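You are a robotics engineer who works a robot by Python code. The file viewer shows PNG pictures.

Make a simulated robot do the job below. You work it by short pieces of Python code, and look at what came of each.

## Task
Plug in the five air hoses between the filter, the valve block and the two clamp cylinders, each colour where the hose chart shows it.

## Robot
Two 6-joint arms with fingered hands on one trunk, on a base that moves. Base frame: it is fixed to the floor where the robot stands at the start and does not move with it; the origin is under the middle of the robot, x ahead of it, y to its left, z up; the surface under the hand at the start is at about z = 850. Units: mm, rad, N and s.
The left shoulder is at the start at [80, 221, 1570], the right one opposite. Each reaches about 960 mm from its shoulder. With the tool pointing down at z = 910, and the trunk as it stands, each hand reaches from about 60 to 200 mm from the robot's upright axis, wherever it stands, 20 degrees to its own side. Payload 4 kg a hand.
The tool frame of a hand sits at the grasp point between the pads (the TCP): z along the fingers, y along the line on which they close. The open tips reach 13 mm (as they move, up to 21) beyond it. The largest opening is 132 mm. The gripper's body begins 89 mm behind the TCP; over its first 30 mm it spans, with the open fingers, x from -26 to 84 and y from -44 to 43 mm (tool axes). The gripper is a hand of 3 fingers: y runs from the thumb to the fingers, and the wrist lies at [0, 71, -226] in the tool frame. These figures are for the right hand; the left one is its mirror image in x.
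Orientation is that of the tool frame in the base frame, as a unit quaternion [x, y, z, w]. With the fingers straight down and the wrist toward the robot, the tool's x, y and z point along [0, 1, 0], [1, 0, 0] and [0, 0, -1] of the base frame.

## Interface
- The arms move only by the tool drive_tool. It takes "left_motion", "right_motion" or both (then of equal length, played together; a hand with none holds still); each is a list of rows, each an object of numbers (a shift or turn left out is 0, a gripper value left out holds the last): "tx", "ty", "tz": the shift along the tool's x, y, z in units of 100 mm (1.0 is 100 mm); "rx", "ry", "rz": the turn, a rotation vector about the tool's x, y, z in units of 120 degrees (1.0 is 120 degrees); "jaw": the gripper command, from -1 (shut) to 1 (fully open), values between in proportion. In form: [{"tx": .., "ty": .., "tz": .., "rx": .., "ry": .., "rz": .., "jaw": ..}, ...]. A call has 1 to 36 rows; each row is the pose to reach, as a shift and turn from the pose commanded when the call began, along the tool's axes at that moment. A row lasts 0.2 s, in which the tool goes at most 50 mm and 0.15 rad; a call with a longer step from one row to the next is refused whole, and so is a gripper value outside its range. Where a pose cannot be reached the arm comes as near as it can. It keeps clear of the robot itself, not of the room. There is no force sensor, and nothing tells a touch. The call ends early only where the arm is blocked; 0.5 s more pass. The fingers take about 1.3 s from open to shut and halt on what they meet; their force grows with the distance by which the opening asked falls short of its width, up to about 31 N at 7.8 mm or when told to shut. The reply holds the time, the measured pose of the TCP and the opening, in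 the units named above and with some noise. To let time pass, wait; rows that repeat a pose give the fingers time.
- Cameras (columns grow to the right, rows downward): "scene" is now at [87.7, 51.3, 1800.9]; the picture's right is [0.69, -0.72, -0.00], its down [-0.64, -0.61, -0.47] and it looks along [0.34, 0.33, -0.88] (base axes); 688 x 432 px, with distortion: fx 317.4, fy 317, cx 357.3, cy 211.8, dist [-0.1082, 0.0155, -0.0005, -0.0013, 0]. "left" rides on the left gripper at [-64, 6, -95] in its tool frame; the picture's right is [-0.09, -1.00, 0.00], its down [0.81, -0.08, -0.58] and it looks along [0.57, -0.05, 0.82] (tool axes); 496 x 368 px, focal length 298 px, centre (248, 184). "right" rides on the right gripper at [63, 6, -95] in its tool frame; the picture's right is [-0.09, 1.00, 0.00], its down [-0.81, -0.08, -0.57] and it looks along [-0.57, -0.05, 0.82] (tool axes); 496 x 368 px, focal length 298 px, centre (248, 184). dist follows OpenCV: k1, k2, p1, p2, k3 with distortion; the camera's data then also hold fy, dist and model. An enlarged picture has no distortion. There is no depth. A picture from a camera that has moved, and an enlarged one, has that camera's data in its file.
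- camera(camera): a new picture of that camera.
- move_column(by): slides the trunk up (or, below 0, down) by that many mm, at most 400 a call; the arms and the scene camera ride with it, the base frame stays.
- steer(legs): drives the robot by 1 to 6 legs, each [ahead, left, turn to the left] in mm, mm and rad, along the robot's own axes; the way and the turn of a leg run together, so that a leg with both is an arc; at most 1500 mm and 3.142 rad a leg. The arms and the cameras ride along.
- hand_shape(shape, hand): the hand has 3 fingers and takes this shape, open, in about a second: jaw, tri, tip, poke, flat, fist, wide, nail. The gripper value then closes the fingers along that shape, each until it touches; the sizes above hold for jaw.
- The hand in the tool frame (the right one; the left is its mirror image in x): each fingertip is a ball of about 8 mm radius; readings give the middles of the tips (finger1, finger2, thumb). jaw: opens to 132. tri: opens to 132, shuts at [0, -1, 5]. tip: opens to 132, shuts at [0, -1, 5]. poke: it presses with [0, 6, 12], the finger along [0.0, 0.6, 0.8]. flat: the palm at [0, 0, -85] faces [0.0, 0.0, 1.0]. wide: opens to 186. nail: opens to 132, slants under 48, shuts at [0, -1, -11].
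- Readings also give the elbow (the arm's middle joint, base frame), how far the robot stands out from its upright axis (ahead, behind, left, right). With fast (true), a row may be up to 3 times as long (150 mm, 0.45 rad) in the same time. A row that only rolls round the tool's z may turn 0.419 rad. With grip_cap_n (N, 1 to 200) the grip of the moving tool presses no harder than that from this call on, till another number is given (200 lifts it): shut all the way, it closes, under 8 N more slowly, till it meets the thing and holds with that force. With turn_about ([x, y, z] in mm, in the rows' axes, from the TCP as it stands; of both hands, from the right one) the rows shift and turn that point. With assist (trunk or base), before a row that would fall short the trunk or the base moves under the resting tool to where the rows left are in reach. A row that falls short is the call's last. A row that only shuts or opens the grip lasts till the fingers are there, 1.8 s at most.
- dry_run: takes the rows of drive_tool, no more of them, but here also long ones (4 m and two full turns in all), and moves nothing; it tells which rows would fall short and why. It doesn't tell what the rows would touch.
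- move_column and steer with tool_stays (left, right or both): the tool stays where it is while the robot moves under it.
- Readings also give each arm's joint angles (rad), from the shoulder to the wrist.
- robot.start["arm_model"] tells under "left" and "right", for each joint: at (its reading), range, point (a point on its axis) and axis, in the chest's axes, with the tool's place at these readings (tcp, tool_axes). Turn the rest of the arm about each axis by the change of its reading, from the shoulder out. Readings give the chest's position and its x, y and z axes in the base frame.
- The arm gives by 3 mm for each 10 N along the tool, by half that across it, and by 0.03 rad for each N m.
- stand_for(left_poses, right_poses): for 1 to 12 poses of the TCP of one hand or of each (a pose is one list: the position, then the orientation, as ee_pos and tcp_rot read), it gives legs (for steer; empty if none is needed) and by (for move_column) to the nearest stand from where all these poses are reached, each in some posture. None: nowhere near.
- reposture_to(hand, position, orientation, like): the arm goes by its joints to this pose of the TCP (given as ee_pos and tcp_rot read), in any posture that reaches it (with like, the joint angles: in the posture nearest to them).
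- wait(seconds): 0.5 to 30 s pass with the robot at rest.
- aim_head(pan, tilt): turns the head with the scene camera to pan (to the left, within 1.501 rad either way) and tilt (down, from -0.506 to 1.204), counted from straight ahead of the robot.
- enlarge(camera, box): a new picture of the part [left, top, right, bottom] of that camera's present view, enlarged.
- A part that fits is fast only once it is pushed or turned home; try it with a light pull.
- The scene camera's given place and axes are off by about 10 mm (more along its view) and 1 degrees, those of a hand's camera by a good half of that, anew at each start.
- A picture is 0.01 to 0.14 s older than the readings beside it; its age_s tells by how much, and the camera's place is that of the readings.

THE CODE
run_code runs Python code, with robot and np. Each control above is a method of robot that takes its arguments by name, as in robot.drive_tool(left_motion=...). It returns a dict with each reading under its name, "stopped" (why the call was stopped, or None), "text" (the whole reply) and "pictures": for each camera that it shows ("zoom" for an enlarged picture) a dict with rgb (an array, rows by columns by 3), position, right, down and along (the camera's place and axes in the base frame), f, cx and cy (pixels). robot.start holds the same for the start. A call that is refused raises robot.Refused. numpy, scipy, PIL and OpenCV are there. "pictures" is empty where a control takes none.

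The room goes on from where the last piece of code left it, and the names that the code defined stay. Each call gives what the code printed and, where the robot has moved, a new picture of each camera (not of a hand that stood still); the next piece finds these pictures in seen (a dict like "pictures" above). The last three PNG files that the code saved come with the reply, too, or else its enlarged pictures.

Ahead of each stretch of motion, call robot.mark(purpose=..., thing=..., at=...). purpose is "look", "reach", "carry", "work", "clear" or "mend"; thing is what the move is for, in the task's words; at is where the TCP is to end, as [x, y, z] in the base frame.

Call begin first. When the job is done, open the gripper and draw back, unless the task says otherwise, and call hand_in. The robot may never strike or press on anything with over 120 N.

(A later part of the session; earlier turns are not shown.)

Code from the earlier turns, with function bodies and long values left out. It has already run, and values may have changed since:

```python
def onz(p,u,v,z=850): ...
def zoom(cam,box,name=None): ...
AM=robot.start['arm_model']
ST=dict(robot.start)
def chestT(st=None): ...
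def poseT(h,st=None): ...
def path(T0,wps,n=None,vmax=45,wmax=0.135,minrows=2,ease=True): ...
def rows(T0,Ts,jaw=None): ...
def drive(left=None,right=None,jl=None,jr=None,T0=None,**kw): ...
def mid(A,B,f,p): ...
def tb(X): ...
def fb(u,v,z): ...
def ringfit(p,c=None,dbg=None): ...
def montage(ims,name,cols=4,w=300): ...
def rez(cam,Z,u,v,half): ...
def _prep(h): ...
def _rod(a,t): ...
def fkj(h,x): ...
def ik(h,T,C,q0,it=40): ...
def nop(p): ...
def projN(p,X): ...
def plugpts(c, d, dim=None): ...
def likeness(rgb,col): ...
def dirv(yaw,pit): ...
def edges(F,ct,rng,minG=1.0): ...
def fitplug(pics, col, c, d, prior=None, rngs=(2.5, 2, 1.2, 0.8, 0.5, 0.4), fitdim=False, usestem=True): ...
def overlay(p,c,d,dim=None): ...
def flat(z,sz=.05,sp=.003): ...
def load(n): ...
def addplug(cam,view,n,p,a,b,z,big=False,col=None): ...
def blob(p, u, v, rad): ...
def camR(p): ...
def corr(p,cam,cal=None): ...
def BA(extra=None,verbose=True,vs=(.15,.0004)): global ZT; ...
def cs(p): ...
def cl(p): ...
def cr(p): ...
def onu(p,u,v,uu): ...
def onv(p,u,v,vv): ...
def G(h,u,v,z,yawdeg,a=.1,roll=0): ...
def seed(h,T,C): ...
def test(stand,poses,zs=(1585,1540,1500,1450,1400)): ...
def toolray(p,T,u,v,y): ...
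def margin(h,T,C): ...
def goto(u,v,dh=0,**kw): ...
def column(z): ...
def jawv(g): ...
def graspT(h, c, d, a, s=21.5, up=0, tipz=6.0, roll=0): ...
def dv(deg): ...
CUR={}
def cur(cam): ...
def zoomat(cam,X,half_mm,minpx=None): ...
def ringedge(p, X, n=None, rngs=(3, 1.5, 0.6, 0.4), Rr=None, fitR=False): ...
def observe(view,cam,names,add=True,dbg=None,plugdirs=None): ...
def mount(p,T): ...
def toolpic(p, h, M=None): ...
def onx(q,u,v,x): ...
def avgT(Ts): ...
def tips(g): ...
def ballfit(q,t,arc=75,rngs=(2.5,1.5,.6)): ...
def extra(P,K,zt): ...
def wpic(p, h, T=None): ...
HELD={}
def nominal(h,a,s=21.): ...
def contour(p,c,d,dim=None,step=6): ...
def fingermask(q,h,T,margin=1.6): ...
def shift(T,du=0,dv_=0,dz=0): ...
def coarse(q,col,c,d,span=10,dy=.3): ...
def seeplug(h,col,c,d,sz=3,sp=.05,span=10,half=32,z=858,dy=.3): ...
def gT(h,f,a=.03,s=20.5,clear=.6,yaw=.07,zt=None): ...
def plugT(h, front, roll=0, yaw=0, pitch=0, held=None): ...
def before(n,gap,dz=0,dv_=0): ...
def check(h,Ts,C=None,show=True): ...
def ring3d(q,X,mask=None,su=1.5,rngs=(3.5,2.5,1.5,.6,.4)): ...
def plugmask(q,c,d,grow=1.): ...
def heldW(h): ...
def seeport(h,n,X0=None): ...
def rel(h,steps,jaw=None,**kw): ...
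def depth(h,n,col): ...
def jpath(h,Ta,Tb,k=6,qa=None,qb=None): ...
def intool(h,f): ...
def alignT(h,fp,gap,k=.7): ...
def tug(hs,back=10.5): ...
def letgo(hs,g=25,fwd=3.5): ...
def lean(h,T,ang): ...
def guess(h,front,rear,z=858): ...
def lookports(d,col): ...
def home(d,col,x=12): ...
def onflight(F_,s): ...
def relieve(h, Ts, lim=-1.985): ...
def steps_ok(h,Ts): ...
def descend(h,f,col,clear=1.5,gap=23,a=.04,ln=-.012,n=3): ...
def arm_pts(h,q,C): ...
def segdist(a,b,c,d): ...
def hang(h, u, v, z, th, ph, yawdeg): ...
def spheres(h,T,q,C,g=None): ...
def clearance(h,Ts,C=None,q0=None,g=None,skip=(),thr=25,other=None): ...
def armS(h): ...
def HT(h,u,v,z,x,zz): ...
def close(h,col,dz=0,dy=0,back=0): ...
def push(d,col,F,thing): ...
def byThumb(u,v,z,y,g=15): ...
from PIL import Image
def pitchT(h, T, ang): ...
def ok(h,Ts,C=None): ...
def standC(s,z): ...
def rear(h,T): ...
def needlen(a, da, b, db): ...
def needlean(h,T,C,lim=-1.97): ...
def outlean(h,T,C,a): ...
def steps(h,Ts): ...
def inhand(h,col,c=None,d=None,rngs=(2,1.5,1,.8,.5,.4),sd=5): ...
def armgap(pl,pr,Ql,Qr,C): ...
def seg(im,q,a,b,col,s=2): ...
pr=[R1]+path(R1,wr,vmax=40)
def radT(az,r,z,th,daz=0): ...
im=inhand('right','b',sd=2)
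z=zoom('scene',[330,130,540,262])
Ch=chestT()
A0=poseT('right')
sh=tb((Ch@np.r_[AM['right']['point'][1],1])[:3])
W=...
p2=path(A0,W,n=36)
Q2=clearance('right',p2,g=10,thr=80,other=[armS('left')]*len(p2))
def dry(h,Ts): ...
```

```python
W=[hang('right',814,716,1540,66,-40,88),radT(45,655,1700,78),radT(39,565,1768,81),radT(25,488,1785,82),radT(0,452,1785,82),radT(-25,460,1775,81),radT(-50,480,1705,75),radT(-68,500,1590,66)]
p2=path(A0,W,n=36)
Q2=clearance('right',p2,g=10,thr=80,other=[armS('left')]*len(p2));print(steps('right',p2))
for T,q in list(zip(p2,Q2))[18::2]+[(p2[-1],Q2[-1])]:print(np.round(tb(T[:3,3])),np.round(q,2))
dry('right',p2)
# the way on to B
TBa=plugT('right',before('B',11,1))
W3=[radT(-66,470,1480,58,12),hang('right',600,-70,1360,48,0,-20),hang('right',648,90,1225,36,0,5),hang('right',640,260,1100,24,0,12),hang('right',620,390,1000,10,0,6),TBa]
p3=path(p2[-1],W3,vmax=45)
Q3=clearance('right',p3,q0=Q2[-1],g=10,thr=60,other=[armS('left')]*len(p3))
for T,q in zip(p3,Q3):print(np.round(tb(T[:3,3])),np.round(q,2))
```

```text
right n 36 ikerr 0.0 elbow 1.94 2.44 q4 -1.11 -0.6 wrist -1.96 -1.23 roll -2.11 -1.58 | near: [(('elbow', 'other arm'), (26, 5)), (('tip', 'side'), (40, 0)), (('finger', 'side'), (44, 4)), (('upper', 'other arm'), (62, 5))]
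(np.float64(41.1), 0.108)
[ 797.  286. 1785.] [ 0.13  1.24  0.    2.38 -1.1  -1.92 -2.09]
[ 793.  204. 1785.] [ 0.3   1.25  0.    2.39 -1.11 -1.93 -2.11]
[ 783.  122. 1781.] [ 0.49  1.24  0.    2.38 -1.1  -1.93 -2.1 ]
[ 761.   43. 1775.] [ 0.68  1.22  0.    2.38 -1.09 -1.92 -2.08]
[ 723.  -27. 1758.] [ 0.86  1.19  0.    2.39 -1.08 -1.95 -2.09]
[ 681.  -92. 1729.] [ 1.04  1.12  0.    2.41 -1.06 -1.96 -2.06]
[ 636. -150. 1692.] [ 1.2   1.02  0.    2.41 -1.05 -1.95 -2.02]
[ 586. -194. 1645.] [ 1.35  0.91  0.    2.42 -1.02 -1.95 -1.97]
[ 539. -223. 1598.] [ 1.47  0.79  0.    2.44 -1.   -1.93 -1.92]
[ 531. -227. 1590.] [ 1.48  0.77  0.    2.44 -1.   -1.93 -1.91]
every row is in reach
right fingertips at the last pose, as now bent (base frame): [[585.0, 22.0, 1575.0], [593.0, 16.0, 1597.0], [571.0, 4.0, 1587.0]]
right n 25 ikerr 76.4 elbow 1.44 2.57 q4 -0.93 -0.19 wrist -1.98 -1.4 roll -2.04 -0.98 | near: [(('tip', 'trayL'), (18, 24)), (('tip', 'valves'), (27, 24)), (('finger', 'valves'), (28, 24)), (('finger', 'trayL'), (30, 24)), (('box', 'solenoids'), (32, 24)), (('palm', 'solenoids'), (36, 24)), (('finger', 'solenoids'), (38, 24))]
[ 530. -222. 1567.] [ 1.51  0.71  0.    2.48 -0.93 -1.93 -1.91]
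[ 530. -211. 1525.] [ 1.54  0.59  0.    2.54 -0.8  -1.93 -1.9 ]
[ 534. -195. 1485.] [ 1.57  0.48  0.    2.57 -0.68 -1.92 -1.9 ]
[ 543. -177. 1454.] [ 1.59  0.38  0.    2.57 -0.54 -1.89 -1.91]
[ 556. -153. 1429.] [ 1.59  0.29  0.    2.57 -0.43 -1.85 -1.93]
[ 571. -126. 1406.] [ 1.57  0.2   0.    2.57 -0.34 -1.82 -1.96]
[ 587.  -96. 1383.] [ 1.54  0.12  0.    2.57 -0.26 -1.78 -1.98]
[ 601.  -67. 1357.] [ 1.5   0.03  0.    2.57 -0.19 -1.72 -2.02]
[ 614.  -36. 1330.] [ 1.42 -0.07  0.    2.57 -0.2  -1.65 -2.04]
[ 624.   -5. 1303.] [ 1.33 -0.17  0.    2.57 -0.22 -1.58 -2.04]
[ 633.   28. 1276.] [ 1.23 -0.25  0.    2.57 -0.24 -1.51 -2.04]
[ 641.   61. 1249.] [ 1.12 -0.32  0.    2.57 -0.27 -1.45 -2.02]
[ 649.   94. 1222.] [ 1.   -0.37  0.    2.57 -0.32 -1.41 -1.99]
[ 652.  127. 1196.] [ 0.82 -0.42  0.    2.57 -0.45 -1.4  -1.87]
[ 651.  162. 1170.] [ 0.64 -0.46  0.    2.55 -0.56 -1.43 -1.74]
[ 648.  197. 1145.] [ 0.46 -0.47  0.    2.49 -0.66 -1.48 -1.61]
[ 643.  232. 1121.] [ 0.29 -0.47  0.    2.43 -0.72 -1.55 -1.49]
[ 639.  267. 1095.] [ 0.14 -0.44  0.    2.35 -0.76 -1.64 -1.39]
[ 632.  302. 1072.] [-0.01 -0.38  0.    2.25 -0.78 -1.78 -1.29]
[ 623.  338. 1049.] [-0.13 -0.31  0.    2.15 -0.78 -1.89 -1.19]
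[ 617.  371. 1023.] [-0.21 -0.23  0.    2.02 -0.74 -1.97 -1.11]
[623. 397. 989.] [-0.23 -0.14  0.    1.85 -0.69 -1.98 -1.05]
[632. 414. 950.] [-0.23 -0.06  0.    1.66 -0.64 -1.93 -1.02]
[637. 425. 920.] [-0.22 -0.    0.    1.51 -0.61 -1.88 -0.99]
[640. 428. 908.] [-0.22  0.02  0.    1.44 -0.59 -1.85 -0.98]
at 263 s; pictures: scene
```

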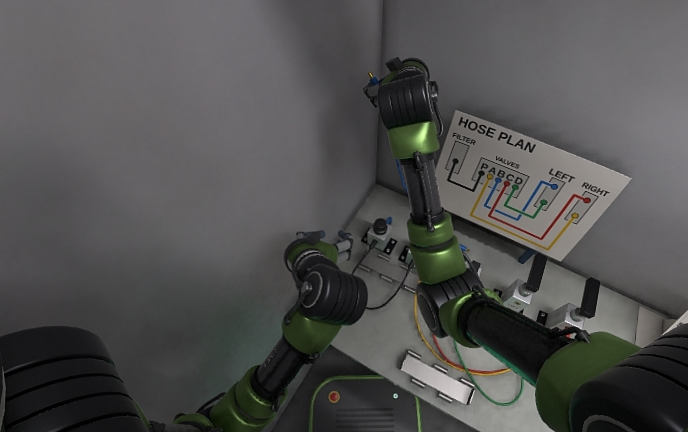

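```python
W=[hang('right',814,716,1540,66,-40,88),radT(45,655,1700,78),radT(39,565,1768,81),radT(25,488,1785,82),radT(0,452,1785,82),radT(-26,460,1775,81),radT(-54,480,1700,75),radT(-77,495,1600,67)]
p2=path(A0,W,n=36)
Q2=clearance('right',p2,g=10,thr=80,other=[armS('left')]*len(p2));print(steps('right',p2),np.round(Q2[-1],2))
r=robot.dry_run(right_motion=rows(poseT('right'),p2,None));print(r['text'][:200])
assert ok('right',p2) and 'every row is in reach' in r['text']
robot.mark(purpose='carry',thing='blue hose',at=p2[-1][:3,3].tolist())
r=drive(right=p2,jr=-1);print(ST['right_fingertips'])
im=inhand('right','b',sd=2);Image.fromarray(im).save('a.png')
```

```text
right n 36 ikerr 0.0 elbow 1.93 2.45 q4 -1.11 -0.6 wrist -1.96 -1.23 roll -2.11 -1.57 | near: [(('elbow', 'other arm'), (25, 4)), (('tip', 'side'), (40, 0)), (('finger', 'side'), (43, 3)), (('upper', 'other arm'), (62, 4))]
(np.float64(42.8), 0.113) [ 1.64  0.79  0.    2.45 -1.01 -1.93 -1.93]
every row is in reach
right fingertips at the last pose, as now bent (base frame): [[525.0, -28.0, 1585.0], [532.0, -35.0, 1607.0], [508.0, -44.0, 1597.0]]
t 271.0 stopped None
  left [178.4, 811.0, 1226.1] gap 25.4 q [-0.799, -0.23, 0.0, 2.449, -1.012, -1.768, -1.201]
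  right [515.7, -35.3, 1597.7] gap 9.7 q [1.646, 0.787, 0.0, 2.45, -1.004, -1.927, -1.927]
  err right [-0.25 -1.59 -2.3 ] [0.006, 0.003, 0.001]
[[11.5, 12.1, 4.9], [-12.2, 13.3, 6.0], [0.4, -9.1, 1.6]]
right front [-22.08  -0.95   7.68] pitch a 0.006 yaw -0.144 axis at front finger/thumb/rear [0.51 7.62] [2.25 7.56] [3.99 7.49] inl 0.76 42
at 271 s; pictures: scene, right, a.png
```

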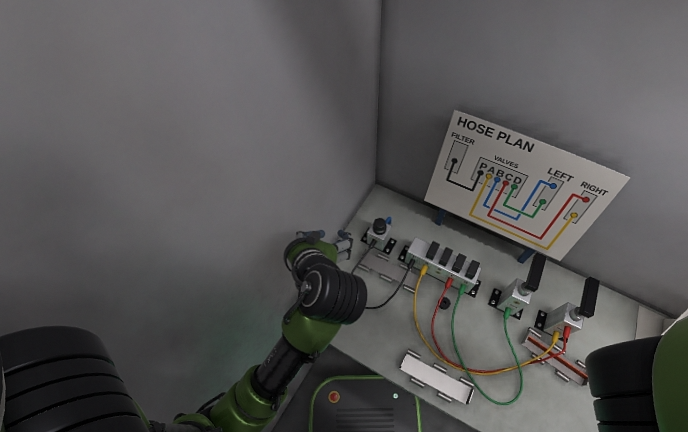

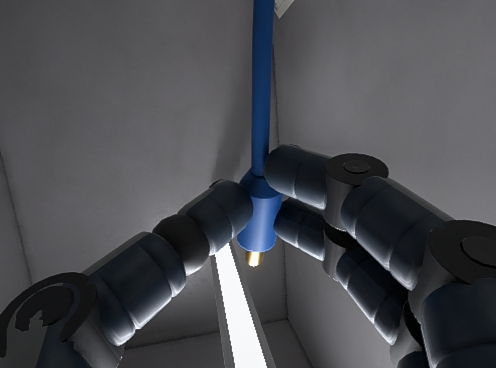

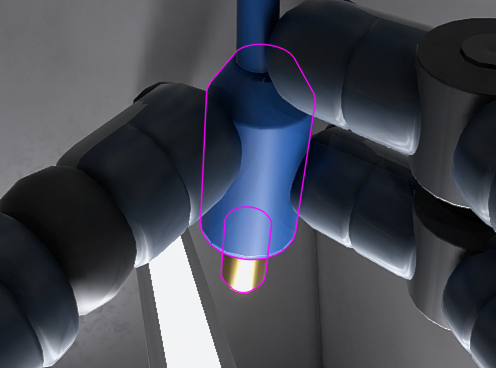

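```python
A0=poseT('right');print(tb(A0[:3,3]))
c,d=HELD['right'];HELD['right']=(c,np.array([-.991,-.13,.02])/np.linalg.norm([-.991,-.13,.02]))
TBa=plugT('right',before('B',11,1))
W3=[radT(-73,470,1500,57),radT(-60,430,1385,43),radT(-40,375,1265,31),radT(-12,320,1160,24,3),radT(16,298,1075,18,-8),radT(31,325,985,9,-27),TBa]
p3=path(A0,W3,vmax=42);p3=relieve('right',p3)
Q3=clearance('right',p3,g=10,thr=60,other=[armS('left')]*len(p3));print(steps('right',p3))
for T,q in zip(p3,Q3):print(np.round(tb(T[:3,3])),np.round(q,2))
r=robot.dry_run(right_motion=rows(poseT('right'),p3,None));print(r['text'][:300])
```

```text
[ 454.04 -247.07 1597.7 ]
lean [0.53 0.56 0.6  0.64 0.67 0.7  0.74 0.72 0.68 0.65 0.62 0.58 0.54 0.51 0.48 0.44 0.4  0.37 0.34 0.3  0.26 0.23 0.19 0.16 0.12 0.09 0.  ]
right n 27 ikerr 22.2 elbow 1.44 2.57 q4 -1.16 -0.59 wrist -1.89 -1.22 roll -1.3 -0.84 | near: [(('tip', 'trayL'), (19, 26)), (('tip', 'valves'), (28, 26)), (('finger', 'valves'), (29, 26)), (('finger', 'trayL'), (31, 26)), (('box', 'solenoids'), (32, 26)), (('palm', 'solenoids'), (35, 26)), (('finger', 'solenoids'), (38, 26))]
(np.float64(40.9), 0.495)
[ 458. -241. 1576.] [ 1.6   0.31  0.    2.57 -1.   -1.36 -1.3 ]
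[ 468. -229. 1539.] [ 1.57  0.19  0.    2.57 -1.02 -1.32 -1.23]
[ 480. -214. 1503.] [ 1.52  0.07  0.    2.57 -1.05 -1.29 -1.15]
[ 497. -197. 1470.] [ 1.47 -0.04  0.    2.57 -1.07 -1.26 -1.08]
[ 518. -179. 1440.] [ 1.4  -0.13  0.    2.57 -1.1  -1.23 -1.  ]
[ 540. -158. 1412.] [ 1.32 -0.21  0.    2.57 -1.13 -1.23 -0.93]
[ 559. -135. 1384.] [ 1.24 -0.29  0.    2.57 -1.16 -1.22 -0.85]
[ 575. -109. 1357.] [ 1.16 -0.35  0.    2.56 -1.16 -1.23 -0.84]
[ 591.  -82. 1331.] [ 1.07 -0.4   0.    2.56 -1.15 -1.27 -0.86]
[ 606.  -54. 1305.] [ 0.98 -0.43  0.    2.56 -1.13 -1.32 -0.88]
[ 621.  -25. 1281.] [ 0.89 -0.45  0.    2.55 -1.1  -1.36 -0.9 ]
[ 635.    6. 1257.] [ 0.8  -0.47  0.    2.54 -1.07 -1.39 -0.92]
[ 645.   39. 1235.] [ 0.7  -0.51  0.    2.52 -1.05 -1.39 -0.93]
[ 651.   73. 1215.] [ 0.6  -0.54  0.    2.51 -1.04 -1.4  -0.94]
[ 654.  109. 1195.] [ 0.49 -0.56  0.    2.49 -1.02 -1.42 -0.95]
[ 656.  144. 1175.] [ 0.39 -0.58  0.    2.47 -0.99 -1.44 -0.96]
[ 657.  180. 1154.] [ 0.28 -0.58  0.    2.44 -0.96 -1.46 -0.97]
[ 652.  216. 1135.] [ 0.16 -0.57  0.    2.41 -0.94 -1.53 -0.96]
[ 645.  251. 1117.] [ 0.04 -0.55  0.    2.38 -0.92 -1.59 -0.95]
[ 636.  286. 1097.] [-0.08 -0.52  0.    2.33 -0.88 -1.65 -0.94]
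[ 630.  319. 1074.] [-0.16 -0.48  0.    2.27 -0.85 -1.68 -0.94]
[ 625.  351. 1049.] [-0.23 -0.39  0.    2.17 -0.79 -1.79 -0.92]
[ 620.  380. 1020.] [-0.27 -0.31  0.    2.05 -0.73 -1.86 -0.89]
[622. 403. 987.] [-0.28 -0.22  0.    1.9  -0.67 -1.89 -0.86]
[629. 418. 950.] [-0.26 -0.13  0.    1.72 -0.63 -1.86 -0.91]
[636. 426. 921.] [-0.24 -0.05  0.    1.56 -0.6  -1.83 -0.94]
[639. 428. 909.] [-0.22  0.03  0.    1.44 -0.59 -1.86 -1.  ]
right hand would fall short: row 1, 2, 3, 4, 5, 6, 7, 8, 9, 10, 11, 12, 13, 14, 15, 16, 17, 18, 19, 20, 21, 22, 23, 24, 25, 26, 27 (row 1: joint 3 at its end (1 is at the shoulder); short by 9.0 mm and 0.192 rad; another posture of the arm reaches the last pose; with assist the robot looks for a pla
at 274 s; pictures: scene
```

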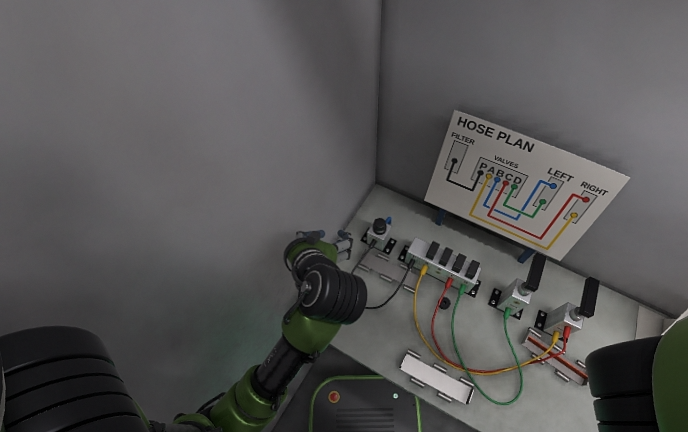

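```python
Ch=chestT();A0=poseT('right')
def minr(az,z,r0,daz=0):
    for r_ in range(r0,620,10):
        for th in range(0,80,4):
            T=radT(az,r_,z,th,daz)
            # wrist centre must be far enough from the shoulder before the IK is tried
            w=T[:3,:3]@np.array([0,71,-226.])+T[:3,3]
            if np.linalg.norm(tb(w)-sh)<270: continue
            q,e=ik('right',T,Ch,[-np.radians(az)+.3,0,0,2.3,-.8,-1.7,-1.5],it=40)
            if e<.5 and q[3]<2.5 and q[5]>-1.94: return r_,th,T
W3=[]
for az,z,r0,daz in [(-74,1500,450,0),(-64,1385,420,0),(-46,1265,370,0),(-18,1160,310,3),(14,1070,290,-8)]:
    r_,th,T=minr(az,z,r0,daz);print(az,z,r_,th,np.round(tb(T[:3,3])));W3.append(T)
W3+=[radT(31,325,985,12,-27),TBa]
p3=path(A0,W3,vmax=42)
Q3=clearance('right',p3,g=10,thr=60,other=[armS('left')]*len(p3));print(steps('right',p3))
for T,q in zip(p3,Q3):print(np.round(tb(T[:3,3])),np.round(q,2))
r=robot.dry_run(right_motion=rows(poseT('right'),p3,None));print(r['text'][:300])
im=inhand('right','b',sd=2)
```

```text
-74 1500 490 60 [ 479. -234. 1500.]
-64 1385 460 48 [ 545. -177. 1385.]
-46 1265 370 76 [ 601.  -30. 1265.]
-18 1160 310 20 [ 638.  141. 1160.]
14 1070 290 16 [ 625.  307. 1070.]
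right n 30 ikerr 16.0 elbow 1.44 2.57 q4 -1.22 -0.59 wrist -2.0 -1.27 roll -1.91 -0.64 | near: [(('tip', 'trayL'), (19, 29)), (('tip', 'valves'), (28, 29)), (('finger', 'valves'), (29, 29)), (('finger', 'trayL'), (31, 29)), (('box', 'solenoids'), (32, 29)), (('palm', 'solenoids'), (35, 29)), (('finger', 'solenoids'), (38, 29))]
(np.float64(41.8), 0.134)
[ 458. -246. 1575.] [ 1.63  0.73  0.    2.47 -1.01 -1.92 -1.91]
[ 468. -241. 1535.] [ 1.61  0.63  0.    2.49 -0.99 -1.91 -1.87]
[ 480. -233. 1496.] [ 1.58  0.53  0.    2.49 -0.97 -1.9  -1.83]
[ 499. -222. 1460.] [ 1.54  0.45  0.    2.49 -0.95 -1.89 -1.8 ]
[ 520. -207. 1428.] [ 1.49  0.38  0.    2.49 -0.95 -1.9  -1.78]
[ 540. -187. 1397.] [ 1.43  0.31  0.    2.49 -0.95 -1.91 -1.76]
[ 552. -160. 1367.] [ 1.37  0.16  0.    2.54 -0.91 -1.82 -1.64]
[ 564. -131. 1340.] [ 1.28 -0.05  0.    2.57 -0.9  -1.66 -1.44]
[ 576. -100. 1315.] [ 1.18 -0.25  0.    2.57 -0.95 -1.5  -1.21]
[ 588.  -67. 1291.] [ 1.05 -0.42  0.    2.56 -1.06 -1.36 -0.94]
[ 599.  -35. 1269.] [ 0.91 -0.55  0.    2.49 -1.22 -1.27 -0.64]
[ 607.  -10. 1252.] [ 0.82 -0.57  0.    2.49 -1.21 -1.32 -0.68]
[ 613.   11. 1238.] [ 0.76 -0.56  0.    2.51 -1.15 -1.39 -0.82]
[ 618.   30. 1225.] [ 0.71 -0.54  0.    2.53 -1.09 -1.45 -0.96]
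[ 623.   48. 1214.] [ 0.68 -0.5   0.    2.54 -1.02 -1.53 -1.1 ]
[ 627.   67. 1203.] [ 0.66 -0.45  0.    2.54 -0.96 -1.6  -1.24]
[ 630.   86. 1192.] [ 0.64 -0.4   0.    2.53 -0.91 -1.69 -1.37]
[ 633.  106. 1180.] [ 0.61 -0.35  0.    2.51 -0.87 -1.78 -1.47]
[ 637.  130. 1167.] [ 0.57 -0.3   0.    2.47 -0.83 -1.87 -1.56]
[ 640.  162. 1148.] [ 0.48 -0.29  0.    2.43 -0.81 -1.89 -1.56]
[ 637.  199. 1129.] [ 0.34 -0.32  0.    2.39 -0.82 -1.89 -1.49]
[ 633.  236. 1111.] [ 0.2  -0.34  0.    2.35 -0.82 -1.91 -1.41]
[ 628.  273. 1091.] [ 0.07 -0.34  0.    2.29 -0.81 -1.92 -1.33]
[ 625.  308. 1069.] [-0.04 -0.32  0.    2.22 -0.79 -1.91 -1.27]
[ 622.  342. 1045.] [-0.15 -0.27  0.    2.11 -0.77 -1.97 -1.16]
[ 619.  375. 1020.] [-0.23 -0.21  0.    1.99 -0.74 -2.   -1.05]
[621. 402. 988.] [-0.27 -0.15  0.    1.84 -0.69 -1.99 -0.95]
[629. 418. 951.] [-0.25 -0.06  0.    1.66 -0.64 -1.94 -0.97]
[636. 426. 921.] [-0.23  0.    0.    1.5  -0.6  -1.88 -0.99]
[639. 428. 909.] [-0.22  0.03  0.    1.44 -0.59 -1.86 -1.  ]
right hand would fall short: row 8, 9, 10, 11, 12, 13, 14, 15, 16, 17, 18, 19, 20, 21, 22, 23, 24, 25, 26, 27, 28, 29, 30 (row 8: joint 3 at its end (1 is at the shoulder); short by 22.0 mm and 0.052 rad; another posture of the arm reaches the last pose; with assist the robot looks for a place from 
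right front [-22.63  -0.98   8.07] pitch a -0.01 yaw -0.143 axis at front finger/thumb/rear [0.55 8.19] [2.27 8.31] [4.   8.44] inl 0.71 42
at 277 s; pictures: scene, 685_zoom.png
```

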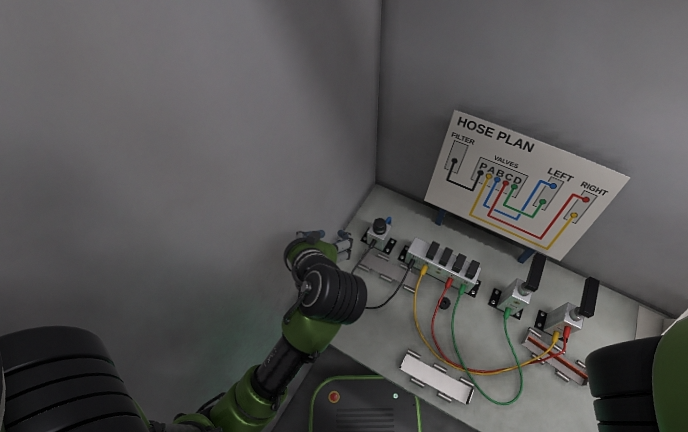

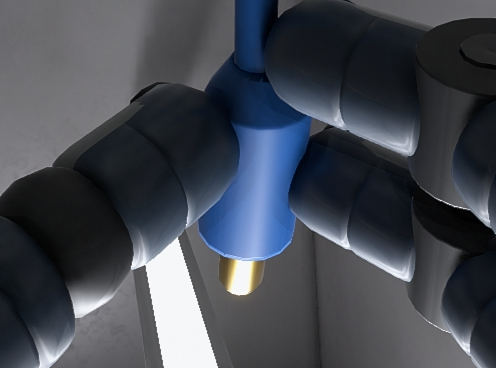

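```python
HELD['right']=(np.array([-21.8,-.95,7.5]),np.array([-.991,-.135,.015])/np.linalg.norm([-.991,-.135,.015]))
TBa=plugT('right',before('B',11,1))
done=False
for r3,th3 in [(395,33),(405,34),(415,35)]:
    W3=[radT(-74,490,1500,60),radT(-64,460,1385,48),radT(-47,r3,1265,th3),radT(-18,315,1160,22,3),radT(14,295,1070,19,-8),radT(31,325,985,16,-27),TBa]
    p3=path(poseT('right'),W3,vmax=42)
    Q3=clearance('right',p3,g=10,thr=40,other=[armS('left')]*len(p3));print(steps('right',p3))
    r=robot.dry_run(right_motion=rows(poseT('right'),p3,None));print(r['text'][:150])
    if ok('right',p3) and 'every row is in reach' in r['text'] and Q3[:,3].max()<2.56: done=True;break
if done:
    robot.mark(purpose='carry',thing='blue hose to port B',at=TBa[:3,3].tolist())
    r=drive(right=p3,jr=-1);print(ST['right_fingertips'])
    F=lookports({'right':'B'},'b')
```

```text
right n 27 ikerr 0.0 elbow 1.44 2.5 q4 -1.01 -0.59 wrist -1.96 -1.86 roll -1.91 -0.88 | near: [(('tip', 'trayL'), (18, 26)), (('tip', 'valves'), (28, 26)), (('finger', 'valves'), (29, 26)), (('box', 'solenoids'), (31, 26)), (('finger', 'trayL'), (31, 26)), (('palm', 'solenoids'), (34, 26)), (('finger', 'solenoids'), (38, 26))]
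(np.float64(41.5), 0.134)
every row is in reach
right fingertips at the last pose, as now bent (base frame): [[382.0, 659.0, 905.0], [402.0, 673.0, 904.0], [404.0, 648.0, 909.0
t 286.7 stopped None
  left [177.7, 811.4, 1226.1] gap 25.4 q [-0.803, -0.229, 0.0, 2.449, -1.016, -1.77, -1.199]
  right [398.1, 656.0, 909.4] gap 0.0 q [-0.22, 0.016, 0.0, 1.459, -0.59, -1.857, -1.012]
  err right [-4.89  0.89  0.48] [0.0, -0.001, -0.007]
[[11.1, 0.5, 2.8], [-11.9, -1.6, 2.5], [0.3, 0.7, -1.8]]
right front [-21.8   -0.95   7.5 ] pitch a 0.015 yaw -0.135 axis at front finger/thumb/rear [0.39 7.35] [2.02 7.17] [3.65 6.99] inl nan 0
right B port [685.07 428.7  901.74] vs map [-1.37 -0.78  0.99] inl 1.0 43 | port - tip [13.71 -3.86 -0.53] plug yaw,pitch 0.007 0.001
at 287 s; pictures: scene, right, a.png
```

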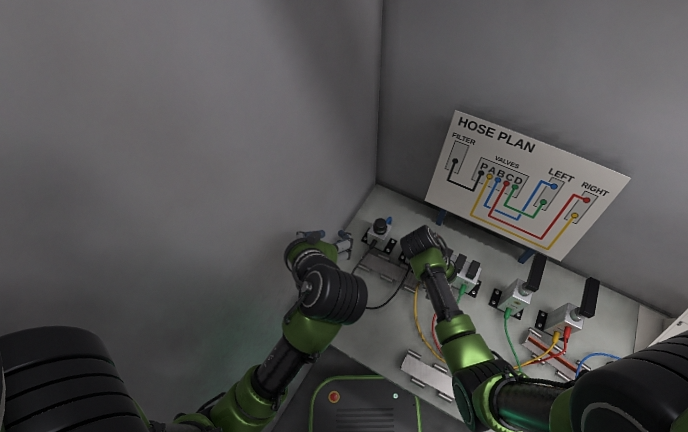

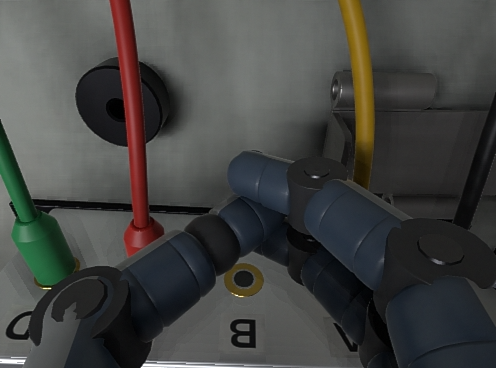

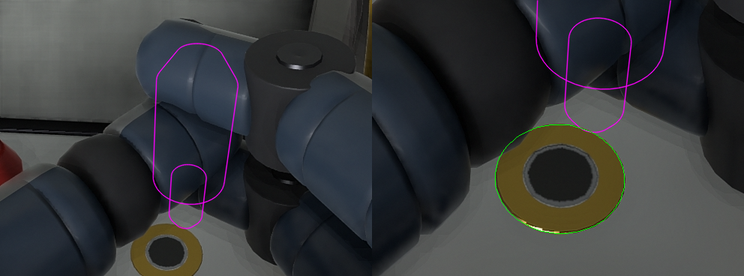

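```python
cur('scene');z=zoom('scene',[470,295,688,432]);Image.fromarray((np.clip(z['rgb']/190.,0,1)**.85*255).astype(np.uint8)).resize((1376,864),Image.LANCZOS).save('a.png')
q=cs(z);print(z['rgb'].shape)
```

```text
(433, 688, 3)
at 287 s; pictures: a.png
```

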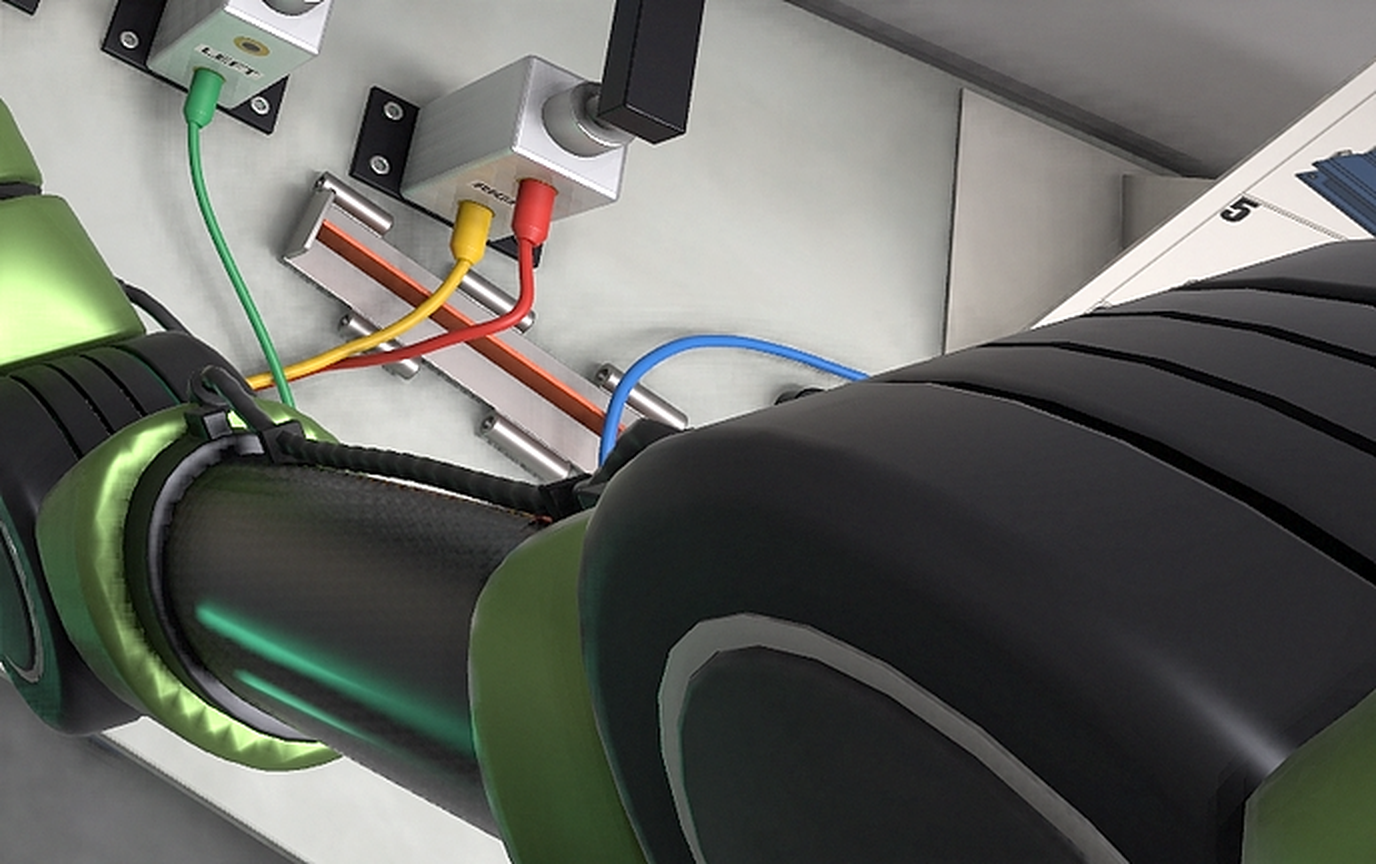

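```python
R0=poseT('right');Cn=chestT()
Tv,qv,a=needlean('right',G('right',585,20,1090,-72,a=.12),Cn,-1.95);print(a,qv)
wr=[shift(R0,-5,0,35),mid(R0,Tv,.3,fb(618,340,1020)),mid(R0,Tv,.65,fb(612,180,1075)),Tv]
pr=relieve('right',path(R0,wr,vmax=46))
Qr=clearance('right',pr,g=22,thr=45,other=[armS('left')]*len(pr));print(steps('right',pr))
for T,q in zip(pr,Qr):print(np.round(tb(T[:3,3])),np.round(q,2))
```

```text
0.44 [ 0.96 -0.32  0.    2.25 -0.7  -1.93 -0.81]
lean [0.14 0.18 0.21 0.25 0.28 0.28 0.28 0.25 0.21 0.18 0.14 0.11 0.07 0.  ]
right n 14 ikerr 0.0 elbow 1.63 2.29 q4 -0.75 -0.6 wrist -1.98 -1.83 roll -0.95 -0.54 | near: [(('tip', 'trayL'), (36, 0)), (('tip', 'valves'), (36, 0)), (('finger', 'valves'), (41, 0))]
(np.float64(43.0), 0.146)
[632. 431. 933.] [-0.25 -0.08  0.    1.63 -0.6  -1.83 -0.95]
[629. 422. 965.] [-0.25 -0.12  0.    1.76 -0.61 -1.9  -0.89]
[625. 398. 988.] [-0.23 -0.19  0.    1.89 -0.62 -1.95 -0.8 ]
[ 621.  366. 1007.] [-0.19 -0.27  0.    2.   -0.64 -1.97 -0.71]
[ 617.  334. 1023.] [-0.15 -0.34  0.    2.09 -0.65 -1.97 -0.61]
[ 616.  298. 1040.] [-0.08 -0.39  0.    2.16 -0.68 -1.98 -0.57]
[ 616.  258. 1055.] [ 0.02 -0.43  0.    2.22 -0.71 -1.98 -0.54]
[ 615.  217. 1067.] [ 0.15 -0.45  0.    2.25 -0.74 -1.98 -0.57]
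[ 612.  177. 1075.] [ 0.3  -0.45  0.    2.28 -0.75 -1.96 -0.6 ]
[ 607.  138. 1081.] [ 0.45 -0.45  0.    2.29 -0.75 -1.94 -0.63]
[ 601.  100. 1085.] [ 0.62 -0.44  0.    2.29 -0.75 -1.91 -0.67]
[ 594.   61. 1089.] [ 0.78 -0.41  0.    2.29 -0.73 -1.88 -0.7 ]
[ 588.   32. 1090.] [ 0.9  -0.37  0.    2.27 -0.71 -1.88 -0.74]
[ 585.   20. 1090.] [ 0.96 -0.32  0.    2.25 -0.7  -1.93 -0.81]
at 287 s; pictures: none, as the robot has not moved
```

```python
Tv,qv,a=needlean('right',G('right',580,50,1000,-72,a=.04),Cn,-1.96);print(a,qv)
wr=[shift(R0,-5,0,35),mid(R0,Tv,.3,fb(615,340,995)),mid(R0,Tv,.65,fb(600,190,1005)),Tv]
pr=relieve('right',path(R0,wr,vmax=46))
Qr=clearance('right',pr,g=22,thr=45,other=[armS('left')]*len(pr));print(steps('right',pr))
assert ok('right',pr) and steps('right',pr)[1]<.15
robot.mark(purpose='mend',thing='blue hose',at=Tv[:3,3].tolist())
r=drive(right=pr,jr=jawv(23))
Image.fromarray(cur('right')['rgb']).resize((992,736),Image.LANCZOS).save('a.png')
```

```text
0.26 [ 0.97 -0.27  0.    2.   -0.58 -1.95 -0.82]
lean [0.1  0.13 0.16 0.2  0.22 0.2  0.16 0.13 0.1  0.06 0.02 0.   0.  ]
right n 13 ikerr 0.0 elbow 1.6 2.09 q4 -0.61 -0.58 wrist -1.98 -1.86 roll -0.98 -0.67 | near: [(('tip', 'valves'), (36, 0)), (('tip', 'trayL'), (37, 0)), (('finger', 'valves'), (40, 0))]
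(np.float64(42.0), 0.144)
t 289.8 stopped None
  left [177.9, 810.9, 1226.2] gap 25.4 q [-0.801, -0.229, 0.0, 2.447, -1.014, -1.768, -1.201]
  right [506.8, 284.8, 998.3] gap 21.5 q [0.993, -0.267, 0.0, 1.997, -0.579, -1.944, -0.84]
  err right [ 0.44 -2.43 -1.7 ] [0.001, 0.006, -0.001]
at 290 s; pictures: scene, right, a.png
```

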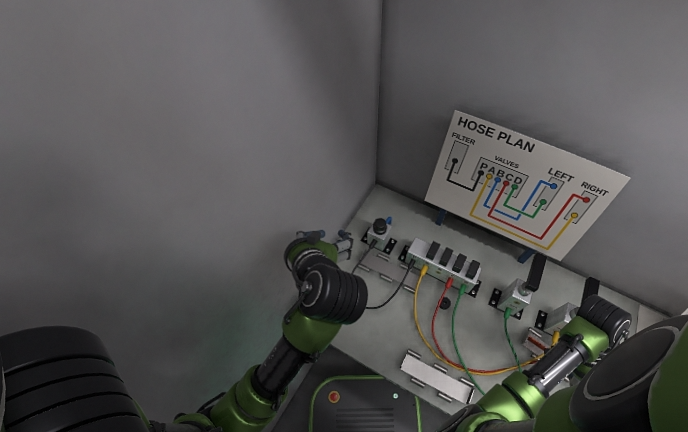

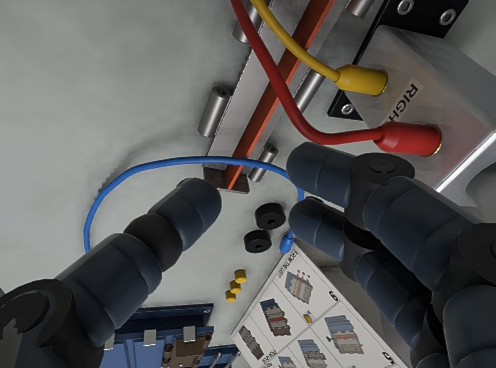

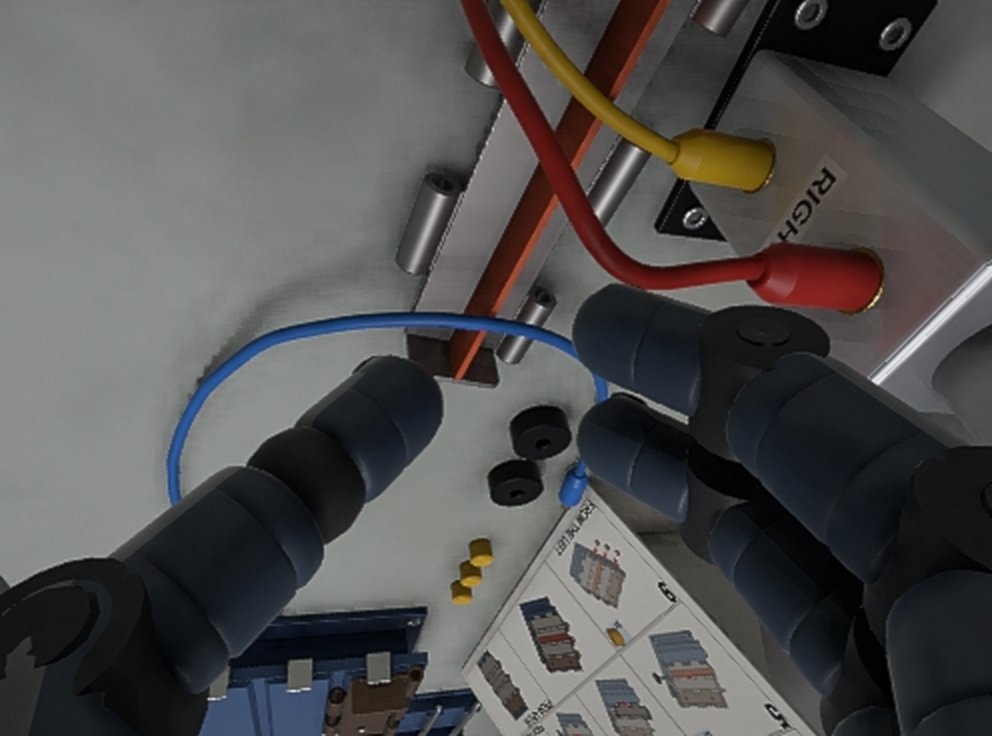

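```python
q=wpic(cur('right'),'right')
for nm,px,z_ in [('hose',(88,250),853),('hose',(88,222),853),('hose',(100,195),853),('hose',(130,170),865),('hose',(170,161),880),('hose',(240,161),886),('hose',(285,173),875),('hose',(301,195),855),('plugrear',(290,236),858),('plugfront',(284,250),858),('roller1',(270,214),866),('roller2',(258,240),866),('cap',(240,275),862),('chartcorner',(295,244),852),('chartR',(233,335),852),('jig',(212,305),860),('wingF',(204,169),883),('wingB',(248,177),883)]:
    print(nm,np.round(tb(onz(q,*px,z_))))
z=zoom('right',[230,185,330,259]);Image.fromarray((np.clip(z['rgb']/170.,0,1)**.85*255).astype(np.uint8)).resize((992,736),Image.LANCZOS).save('a.png')
```

```text
hose [ 468. -224.  853.]
hose [ 475. -167.  853.]
hose [ 492. -121.  853.]
hose [522. -72. 865.]
hose [554. -44. 880.]
hose [609. -34. 886.]
hose [658. -55. 875.]
hose [ 701. -107.  855.]
plugrear [ 716. -187.  858.]
plugfront [ 720. -223.  858.]
roller1 [ 668. -129.  866.]
roller2 [ 669. -183.  866.]
cap [ 669. -287.  862.]
chartcorner [ 736. -217.  852.]
chartR [ 729. -621.  852.]
jig [ 645. -404.  860.]
wingF [582. -48. 883.]
wingB [621. -55. 883.]
at 290 s; pictures: a.png
```

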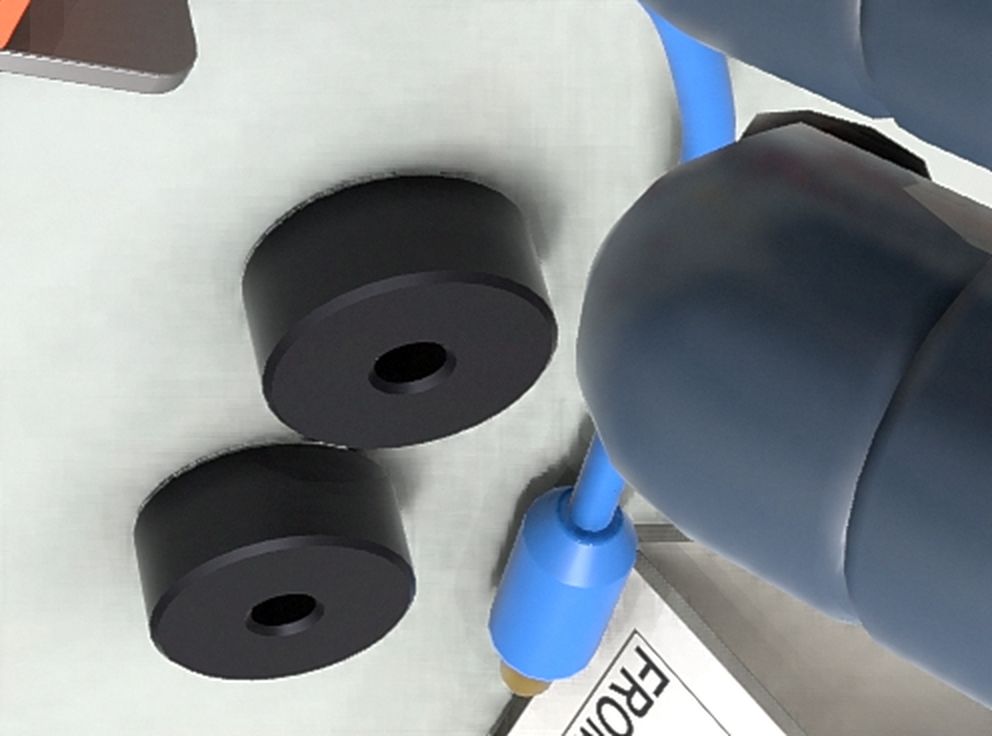

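```python
def trace(q,col='b',thr=35):
    F_=likeness(q['rgb'],col);im=np.asarray(q['rgb']).astype(float)
    m=((F_>thr)&(im[...,2]>1.7*im[...,0])).astype(np.uint8);return m
pR=cur('right');zR=zoom('right',[70,130,310,308]);qR=wpic(zR,'right');mR=trace(qR)
Image.fromarray((np.clip(zR['rgb']/170.,0,1)**.85*255).astype(np.uint8)).resize((992,736),Image.LANCZOS).save('a.png')
Image.fromarray(mR*255).save('b.png')
qR0=qR;mR0=mR
cur('scene');z=zoom('scene',[500,300,660,400]);Image.fromarray((np.clip(z['rgb']/190.,0,1)**.85*255).astype(np.uint8)).resize((1376,864),Image.LANCZOS).save('c.png')
```

```text
at 290 s; pictures: a.png, b.png, c.png
```

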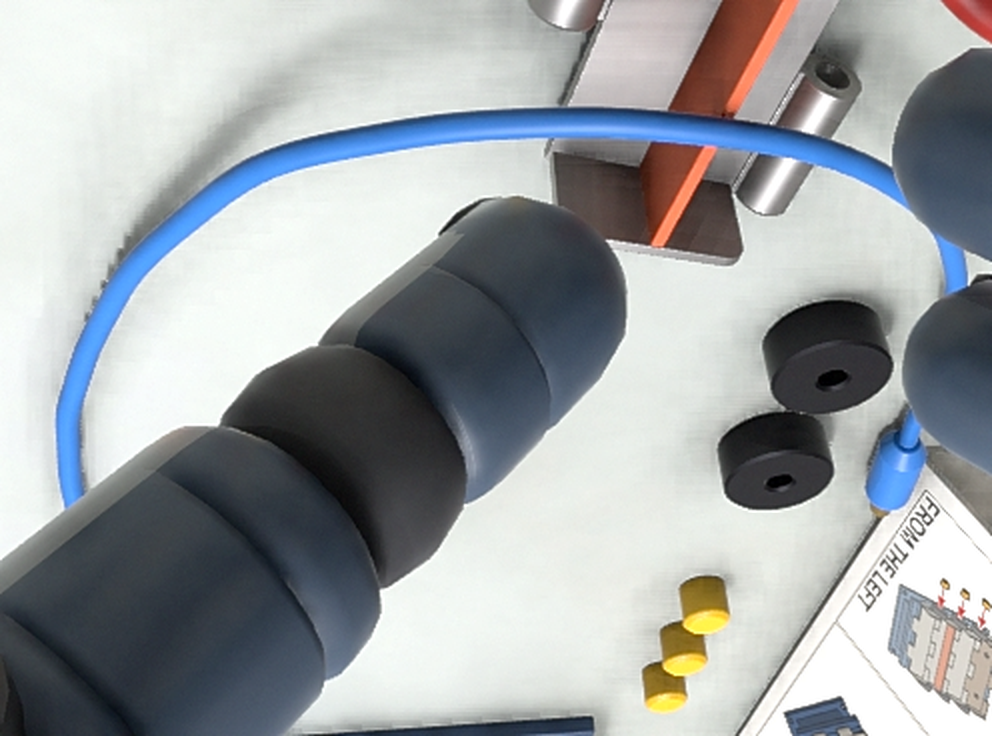

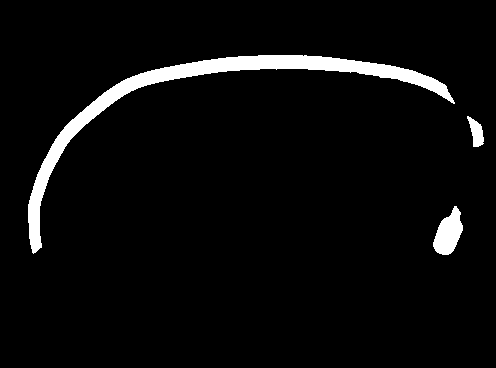

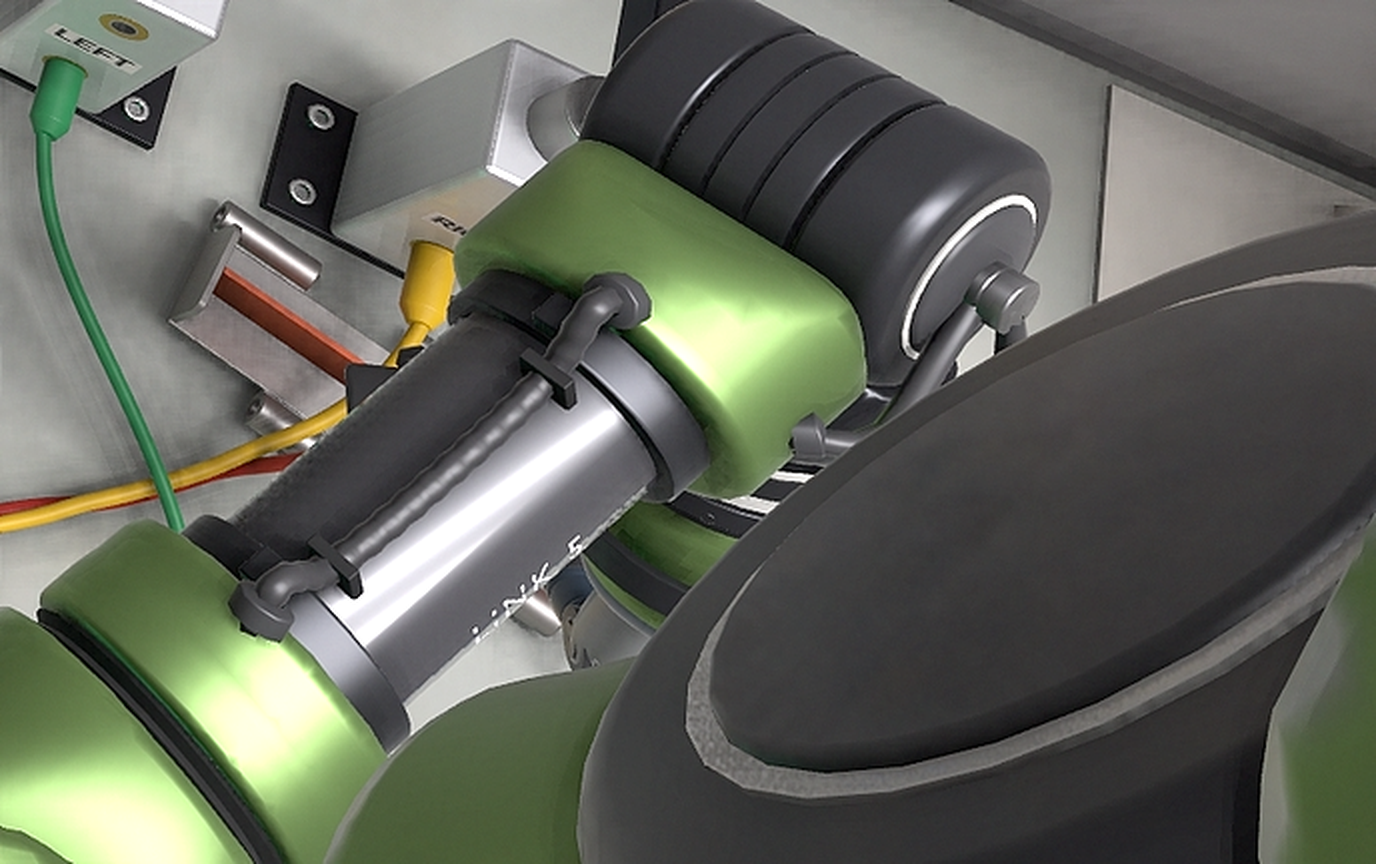

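```python
def campose(h,T):
    p=dict(CUR[h]);return wpic(p,h,T)
for yaw,pos in [(-72,(580,50,1000)),(-60,(555,10,975)),(-65,(530,0,975)),(-50,(545,-20,960)),(-30,(545,-30,950))]:
    T,qv,a=needlean('right',G('right',*pos,yaw,a=.04),Cn,-1.96);q=campose('right',T)
    print(yaw,pos,round(a,2),[np.round(projN(q,fb(*X))).tolist() for X in [(468,-224,853),(455,-380,858),(400,-320,858),(520,-360,858),(545,-50,872)]])
Tc,qc,a=needlean('right',G('right',545,-50,930,28,a=.04),Cn,-1.96);print(a,np.round(qc,2))
Tc,qc,a=needlean('right',G('right',545,-50,868,28,a=.04),Cn,-1.96);print(a,np.round(qc,2))
for pos,yaw in [((635,-120,1210),-20),((450,-200,1160),0),((455,-120,1110),0),((465,-30,1020),0),((475,60,880),0)]:
    Tc,qc,a=needlean('right',G('right',*pos,yaw,a=.04),Cn,-1.96);print(pos,a,np.round(qc,2))
```

```text
-72 (580, 50, 1000) 0.26 [[88.0, 249.0], [92.0, 304.0], [42.0, 290.0], [136.0, 296.0], [157.0, 158.0]]
-60 (555, 10, 975) 0.0 [[78.0, 257.0], [52.0, 329.0], [3.0, 294.0], [106.0, 333.0], [204.0, 165.0]]
-65 (530, 0, 975) 0.0 [[123.0, 266.0], [99.0, 337.0], [54.0, 305.0], [151.0, 338.0], [248.0, 167.0]]
-50 (545, -20, 960) 0.0 [[47.0, 231.0], [-2.0, 311.0], [-56.0, 264.0], [63.0, 321.0], [225.0, 144.0]]
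-30 (545, -30, 950) 0.0 [[-37.0, 167.0], [-146.0, 247.0], [-213.0, 170.0], [-54.0, 277.0], [224.0, 132.0]]
0.0 [ 1.49 -0.26  0.    1.79 -0.07 -0.83 -2.97]
0.0 [ 1.49 -0.22  0.    1.57 -0.09 -0.65 -2.95]
(635, -120, 1210) 0.0 [ 1.28  0.29  0.    2.03 -0.66 -1.89 -2.31]
(450, -200, 1160) 0.0 [ 1.84  0.11  0.    2.09 -0.14 -1.52 -2.91]
(455, -120, 1110) 0.0 [ 1.76 -0.14  0.    2.21 -0.2  -1.4  -2.81]
(465, -30, 1020) 0.0 [ 1.58 -0.42  0.    2.17 -0.34 -1.13 -2.56]
(475, 60, 880) 0.0 [ 1.24 -0.53  0.    1.81 -0.66 -0.88 -1.94]
at 290 s; pictures: none, as the robot has not moved
```

```python
R0=poseT('right')
Tc=G('right',545,-50,925,18,a=.15)
pr=relieve('right',path(R0,[mid(R0,Tc,.55,fb(555,-15,975)),Tc],wmax=.14))
Qr=clearance('right',pr,g=30,thr=45);print(steps('right',pr),np.round(Qr[-1],2))
assert ok('right',pr) and steps('right',pr)[1]<.15
robot.mark(purpose='mend',thing='blue hose',at=fb(545,-50,866).tolist())
r=drive(right=pr,jr=jawv(26))
Image.fromarray(cur('right')['rgb']).resize((992,736),Image.LANCZOS).save('a.png')
```

```text
right n 13 ikerr 0.0 elbow 1.78 2.0 q4 -0.65 -0.08 wrist -1.9 -0.79 roll -2.79 -0.91 | near: [(('tip', 'trayR'), (36, 12))]
(np.float64(12.9), 0.135) [ 1.53 -0.27  0.    1.78 -0.08 -0.79 -2.79]
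t 292.9 stopped None
  left [177.5, 811.1, 1226.3] gap 25.4 q [-0.801, -0.229, 0.0, 2.447, -1.014, -1.768, -1.201]
  right [517.7, 183.4, 928.3] gap 24.2 q [1.534, -0.279, 0.0, 1.787, -0.079, -0.792, -2.794]
  err right [1.47 1.65 3.3 ] [0.009, 0.001, 0.002]
at 293 s; pictures: scene, right, a.png
```

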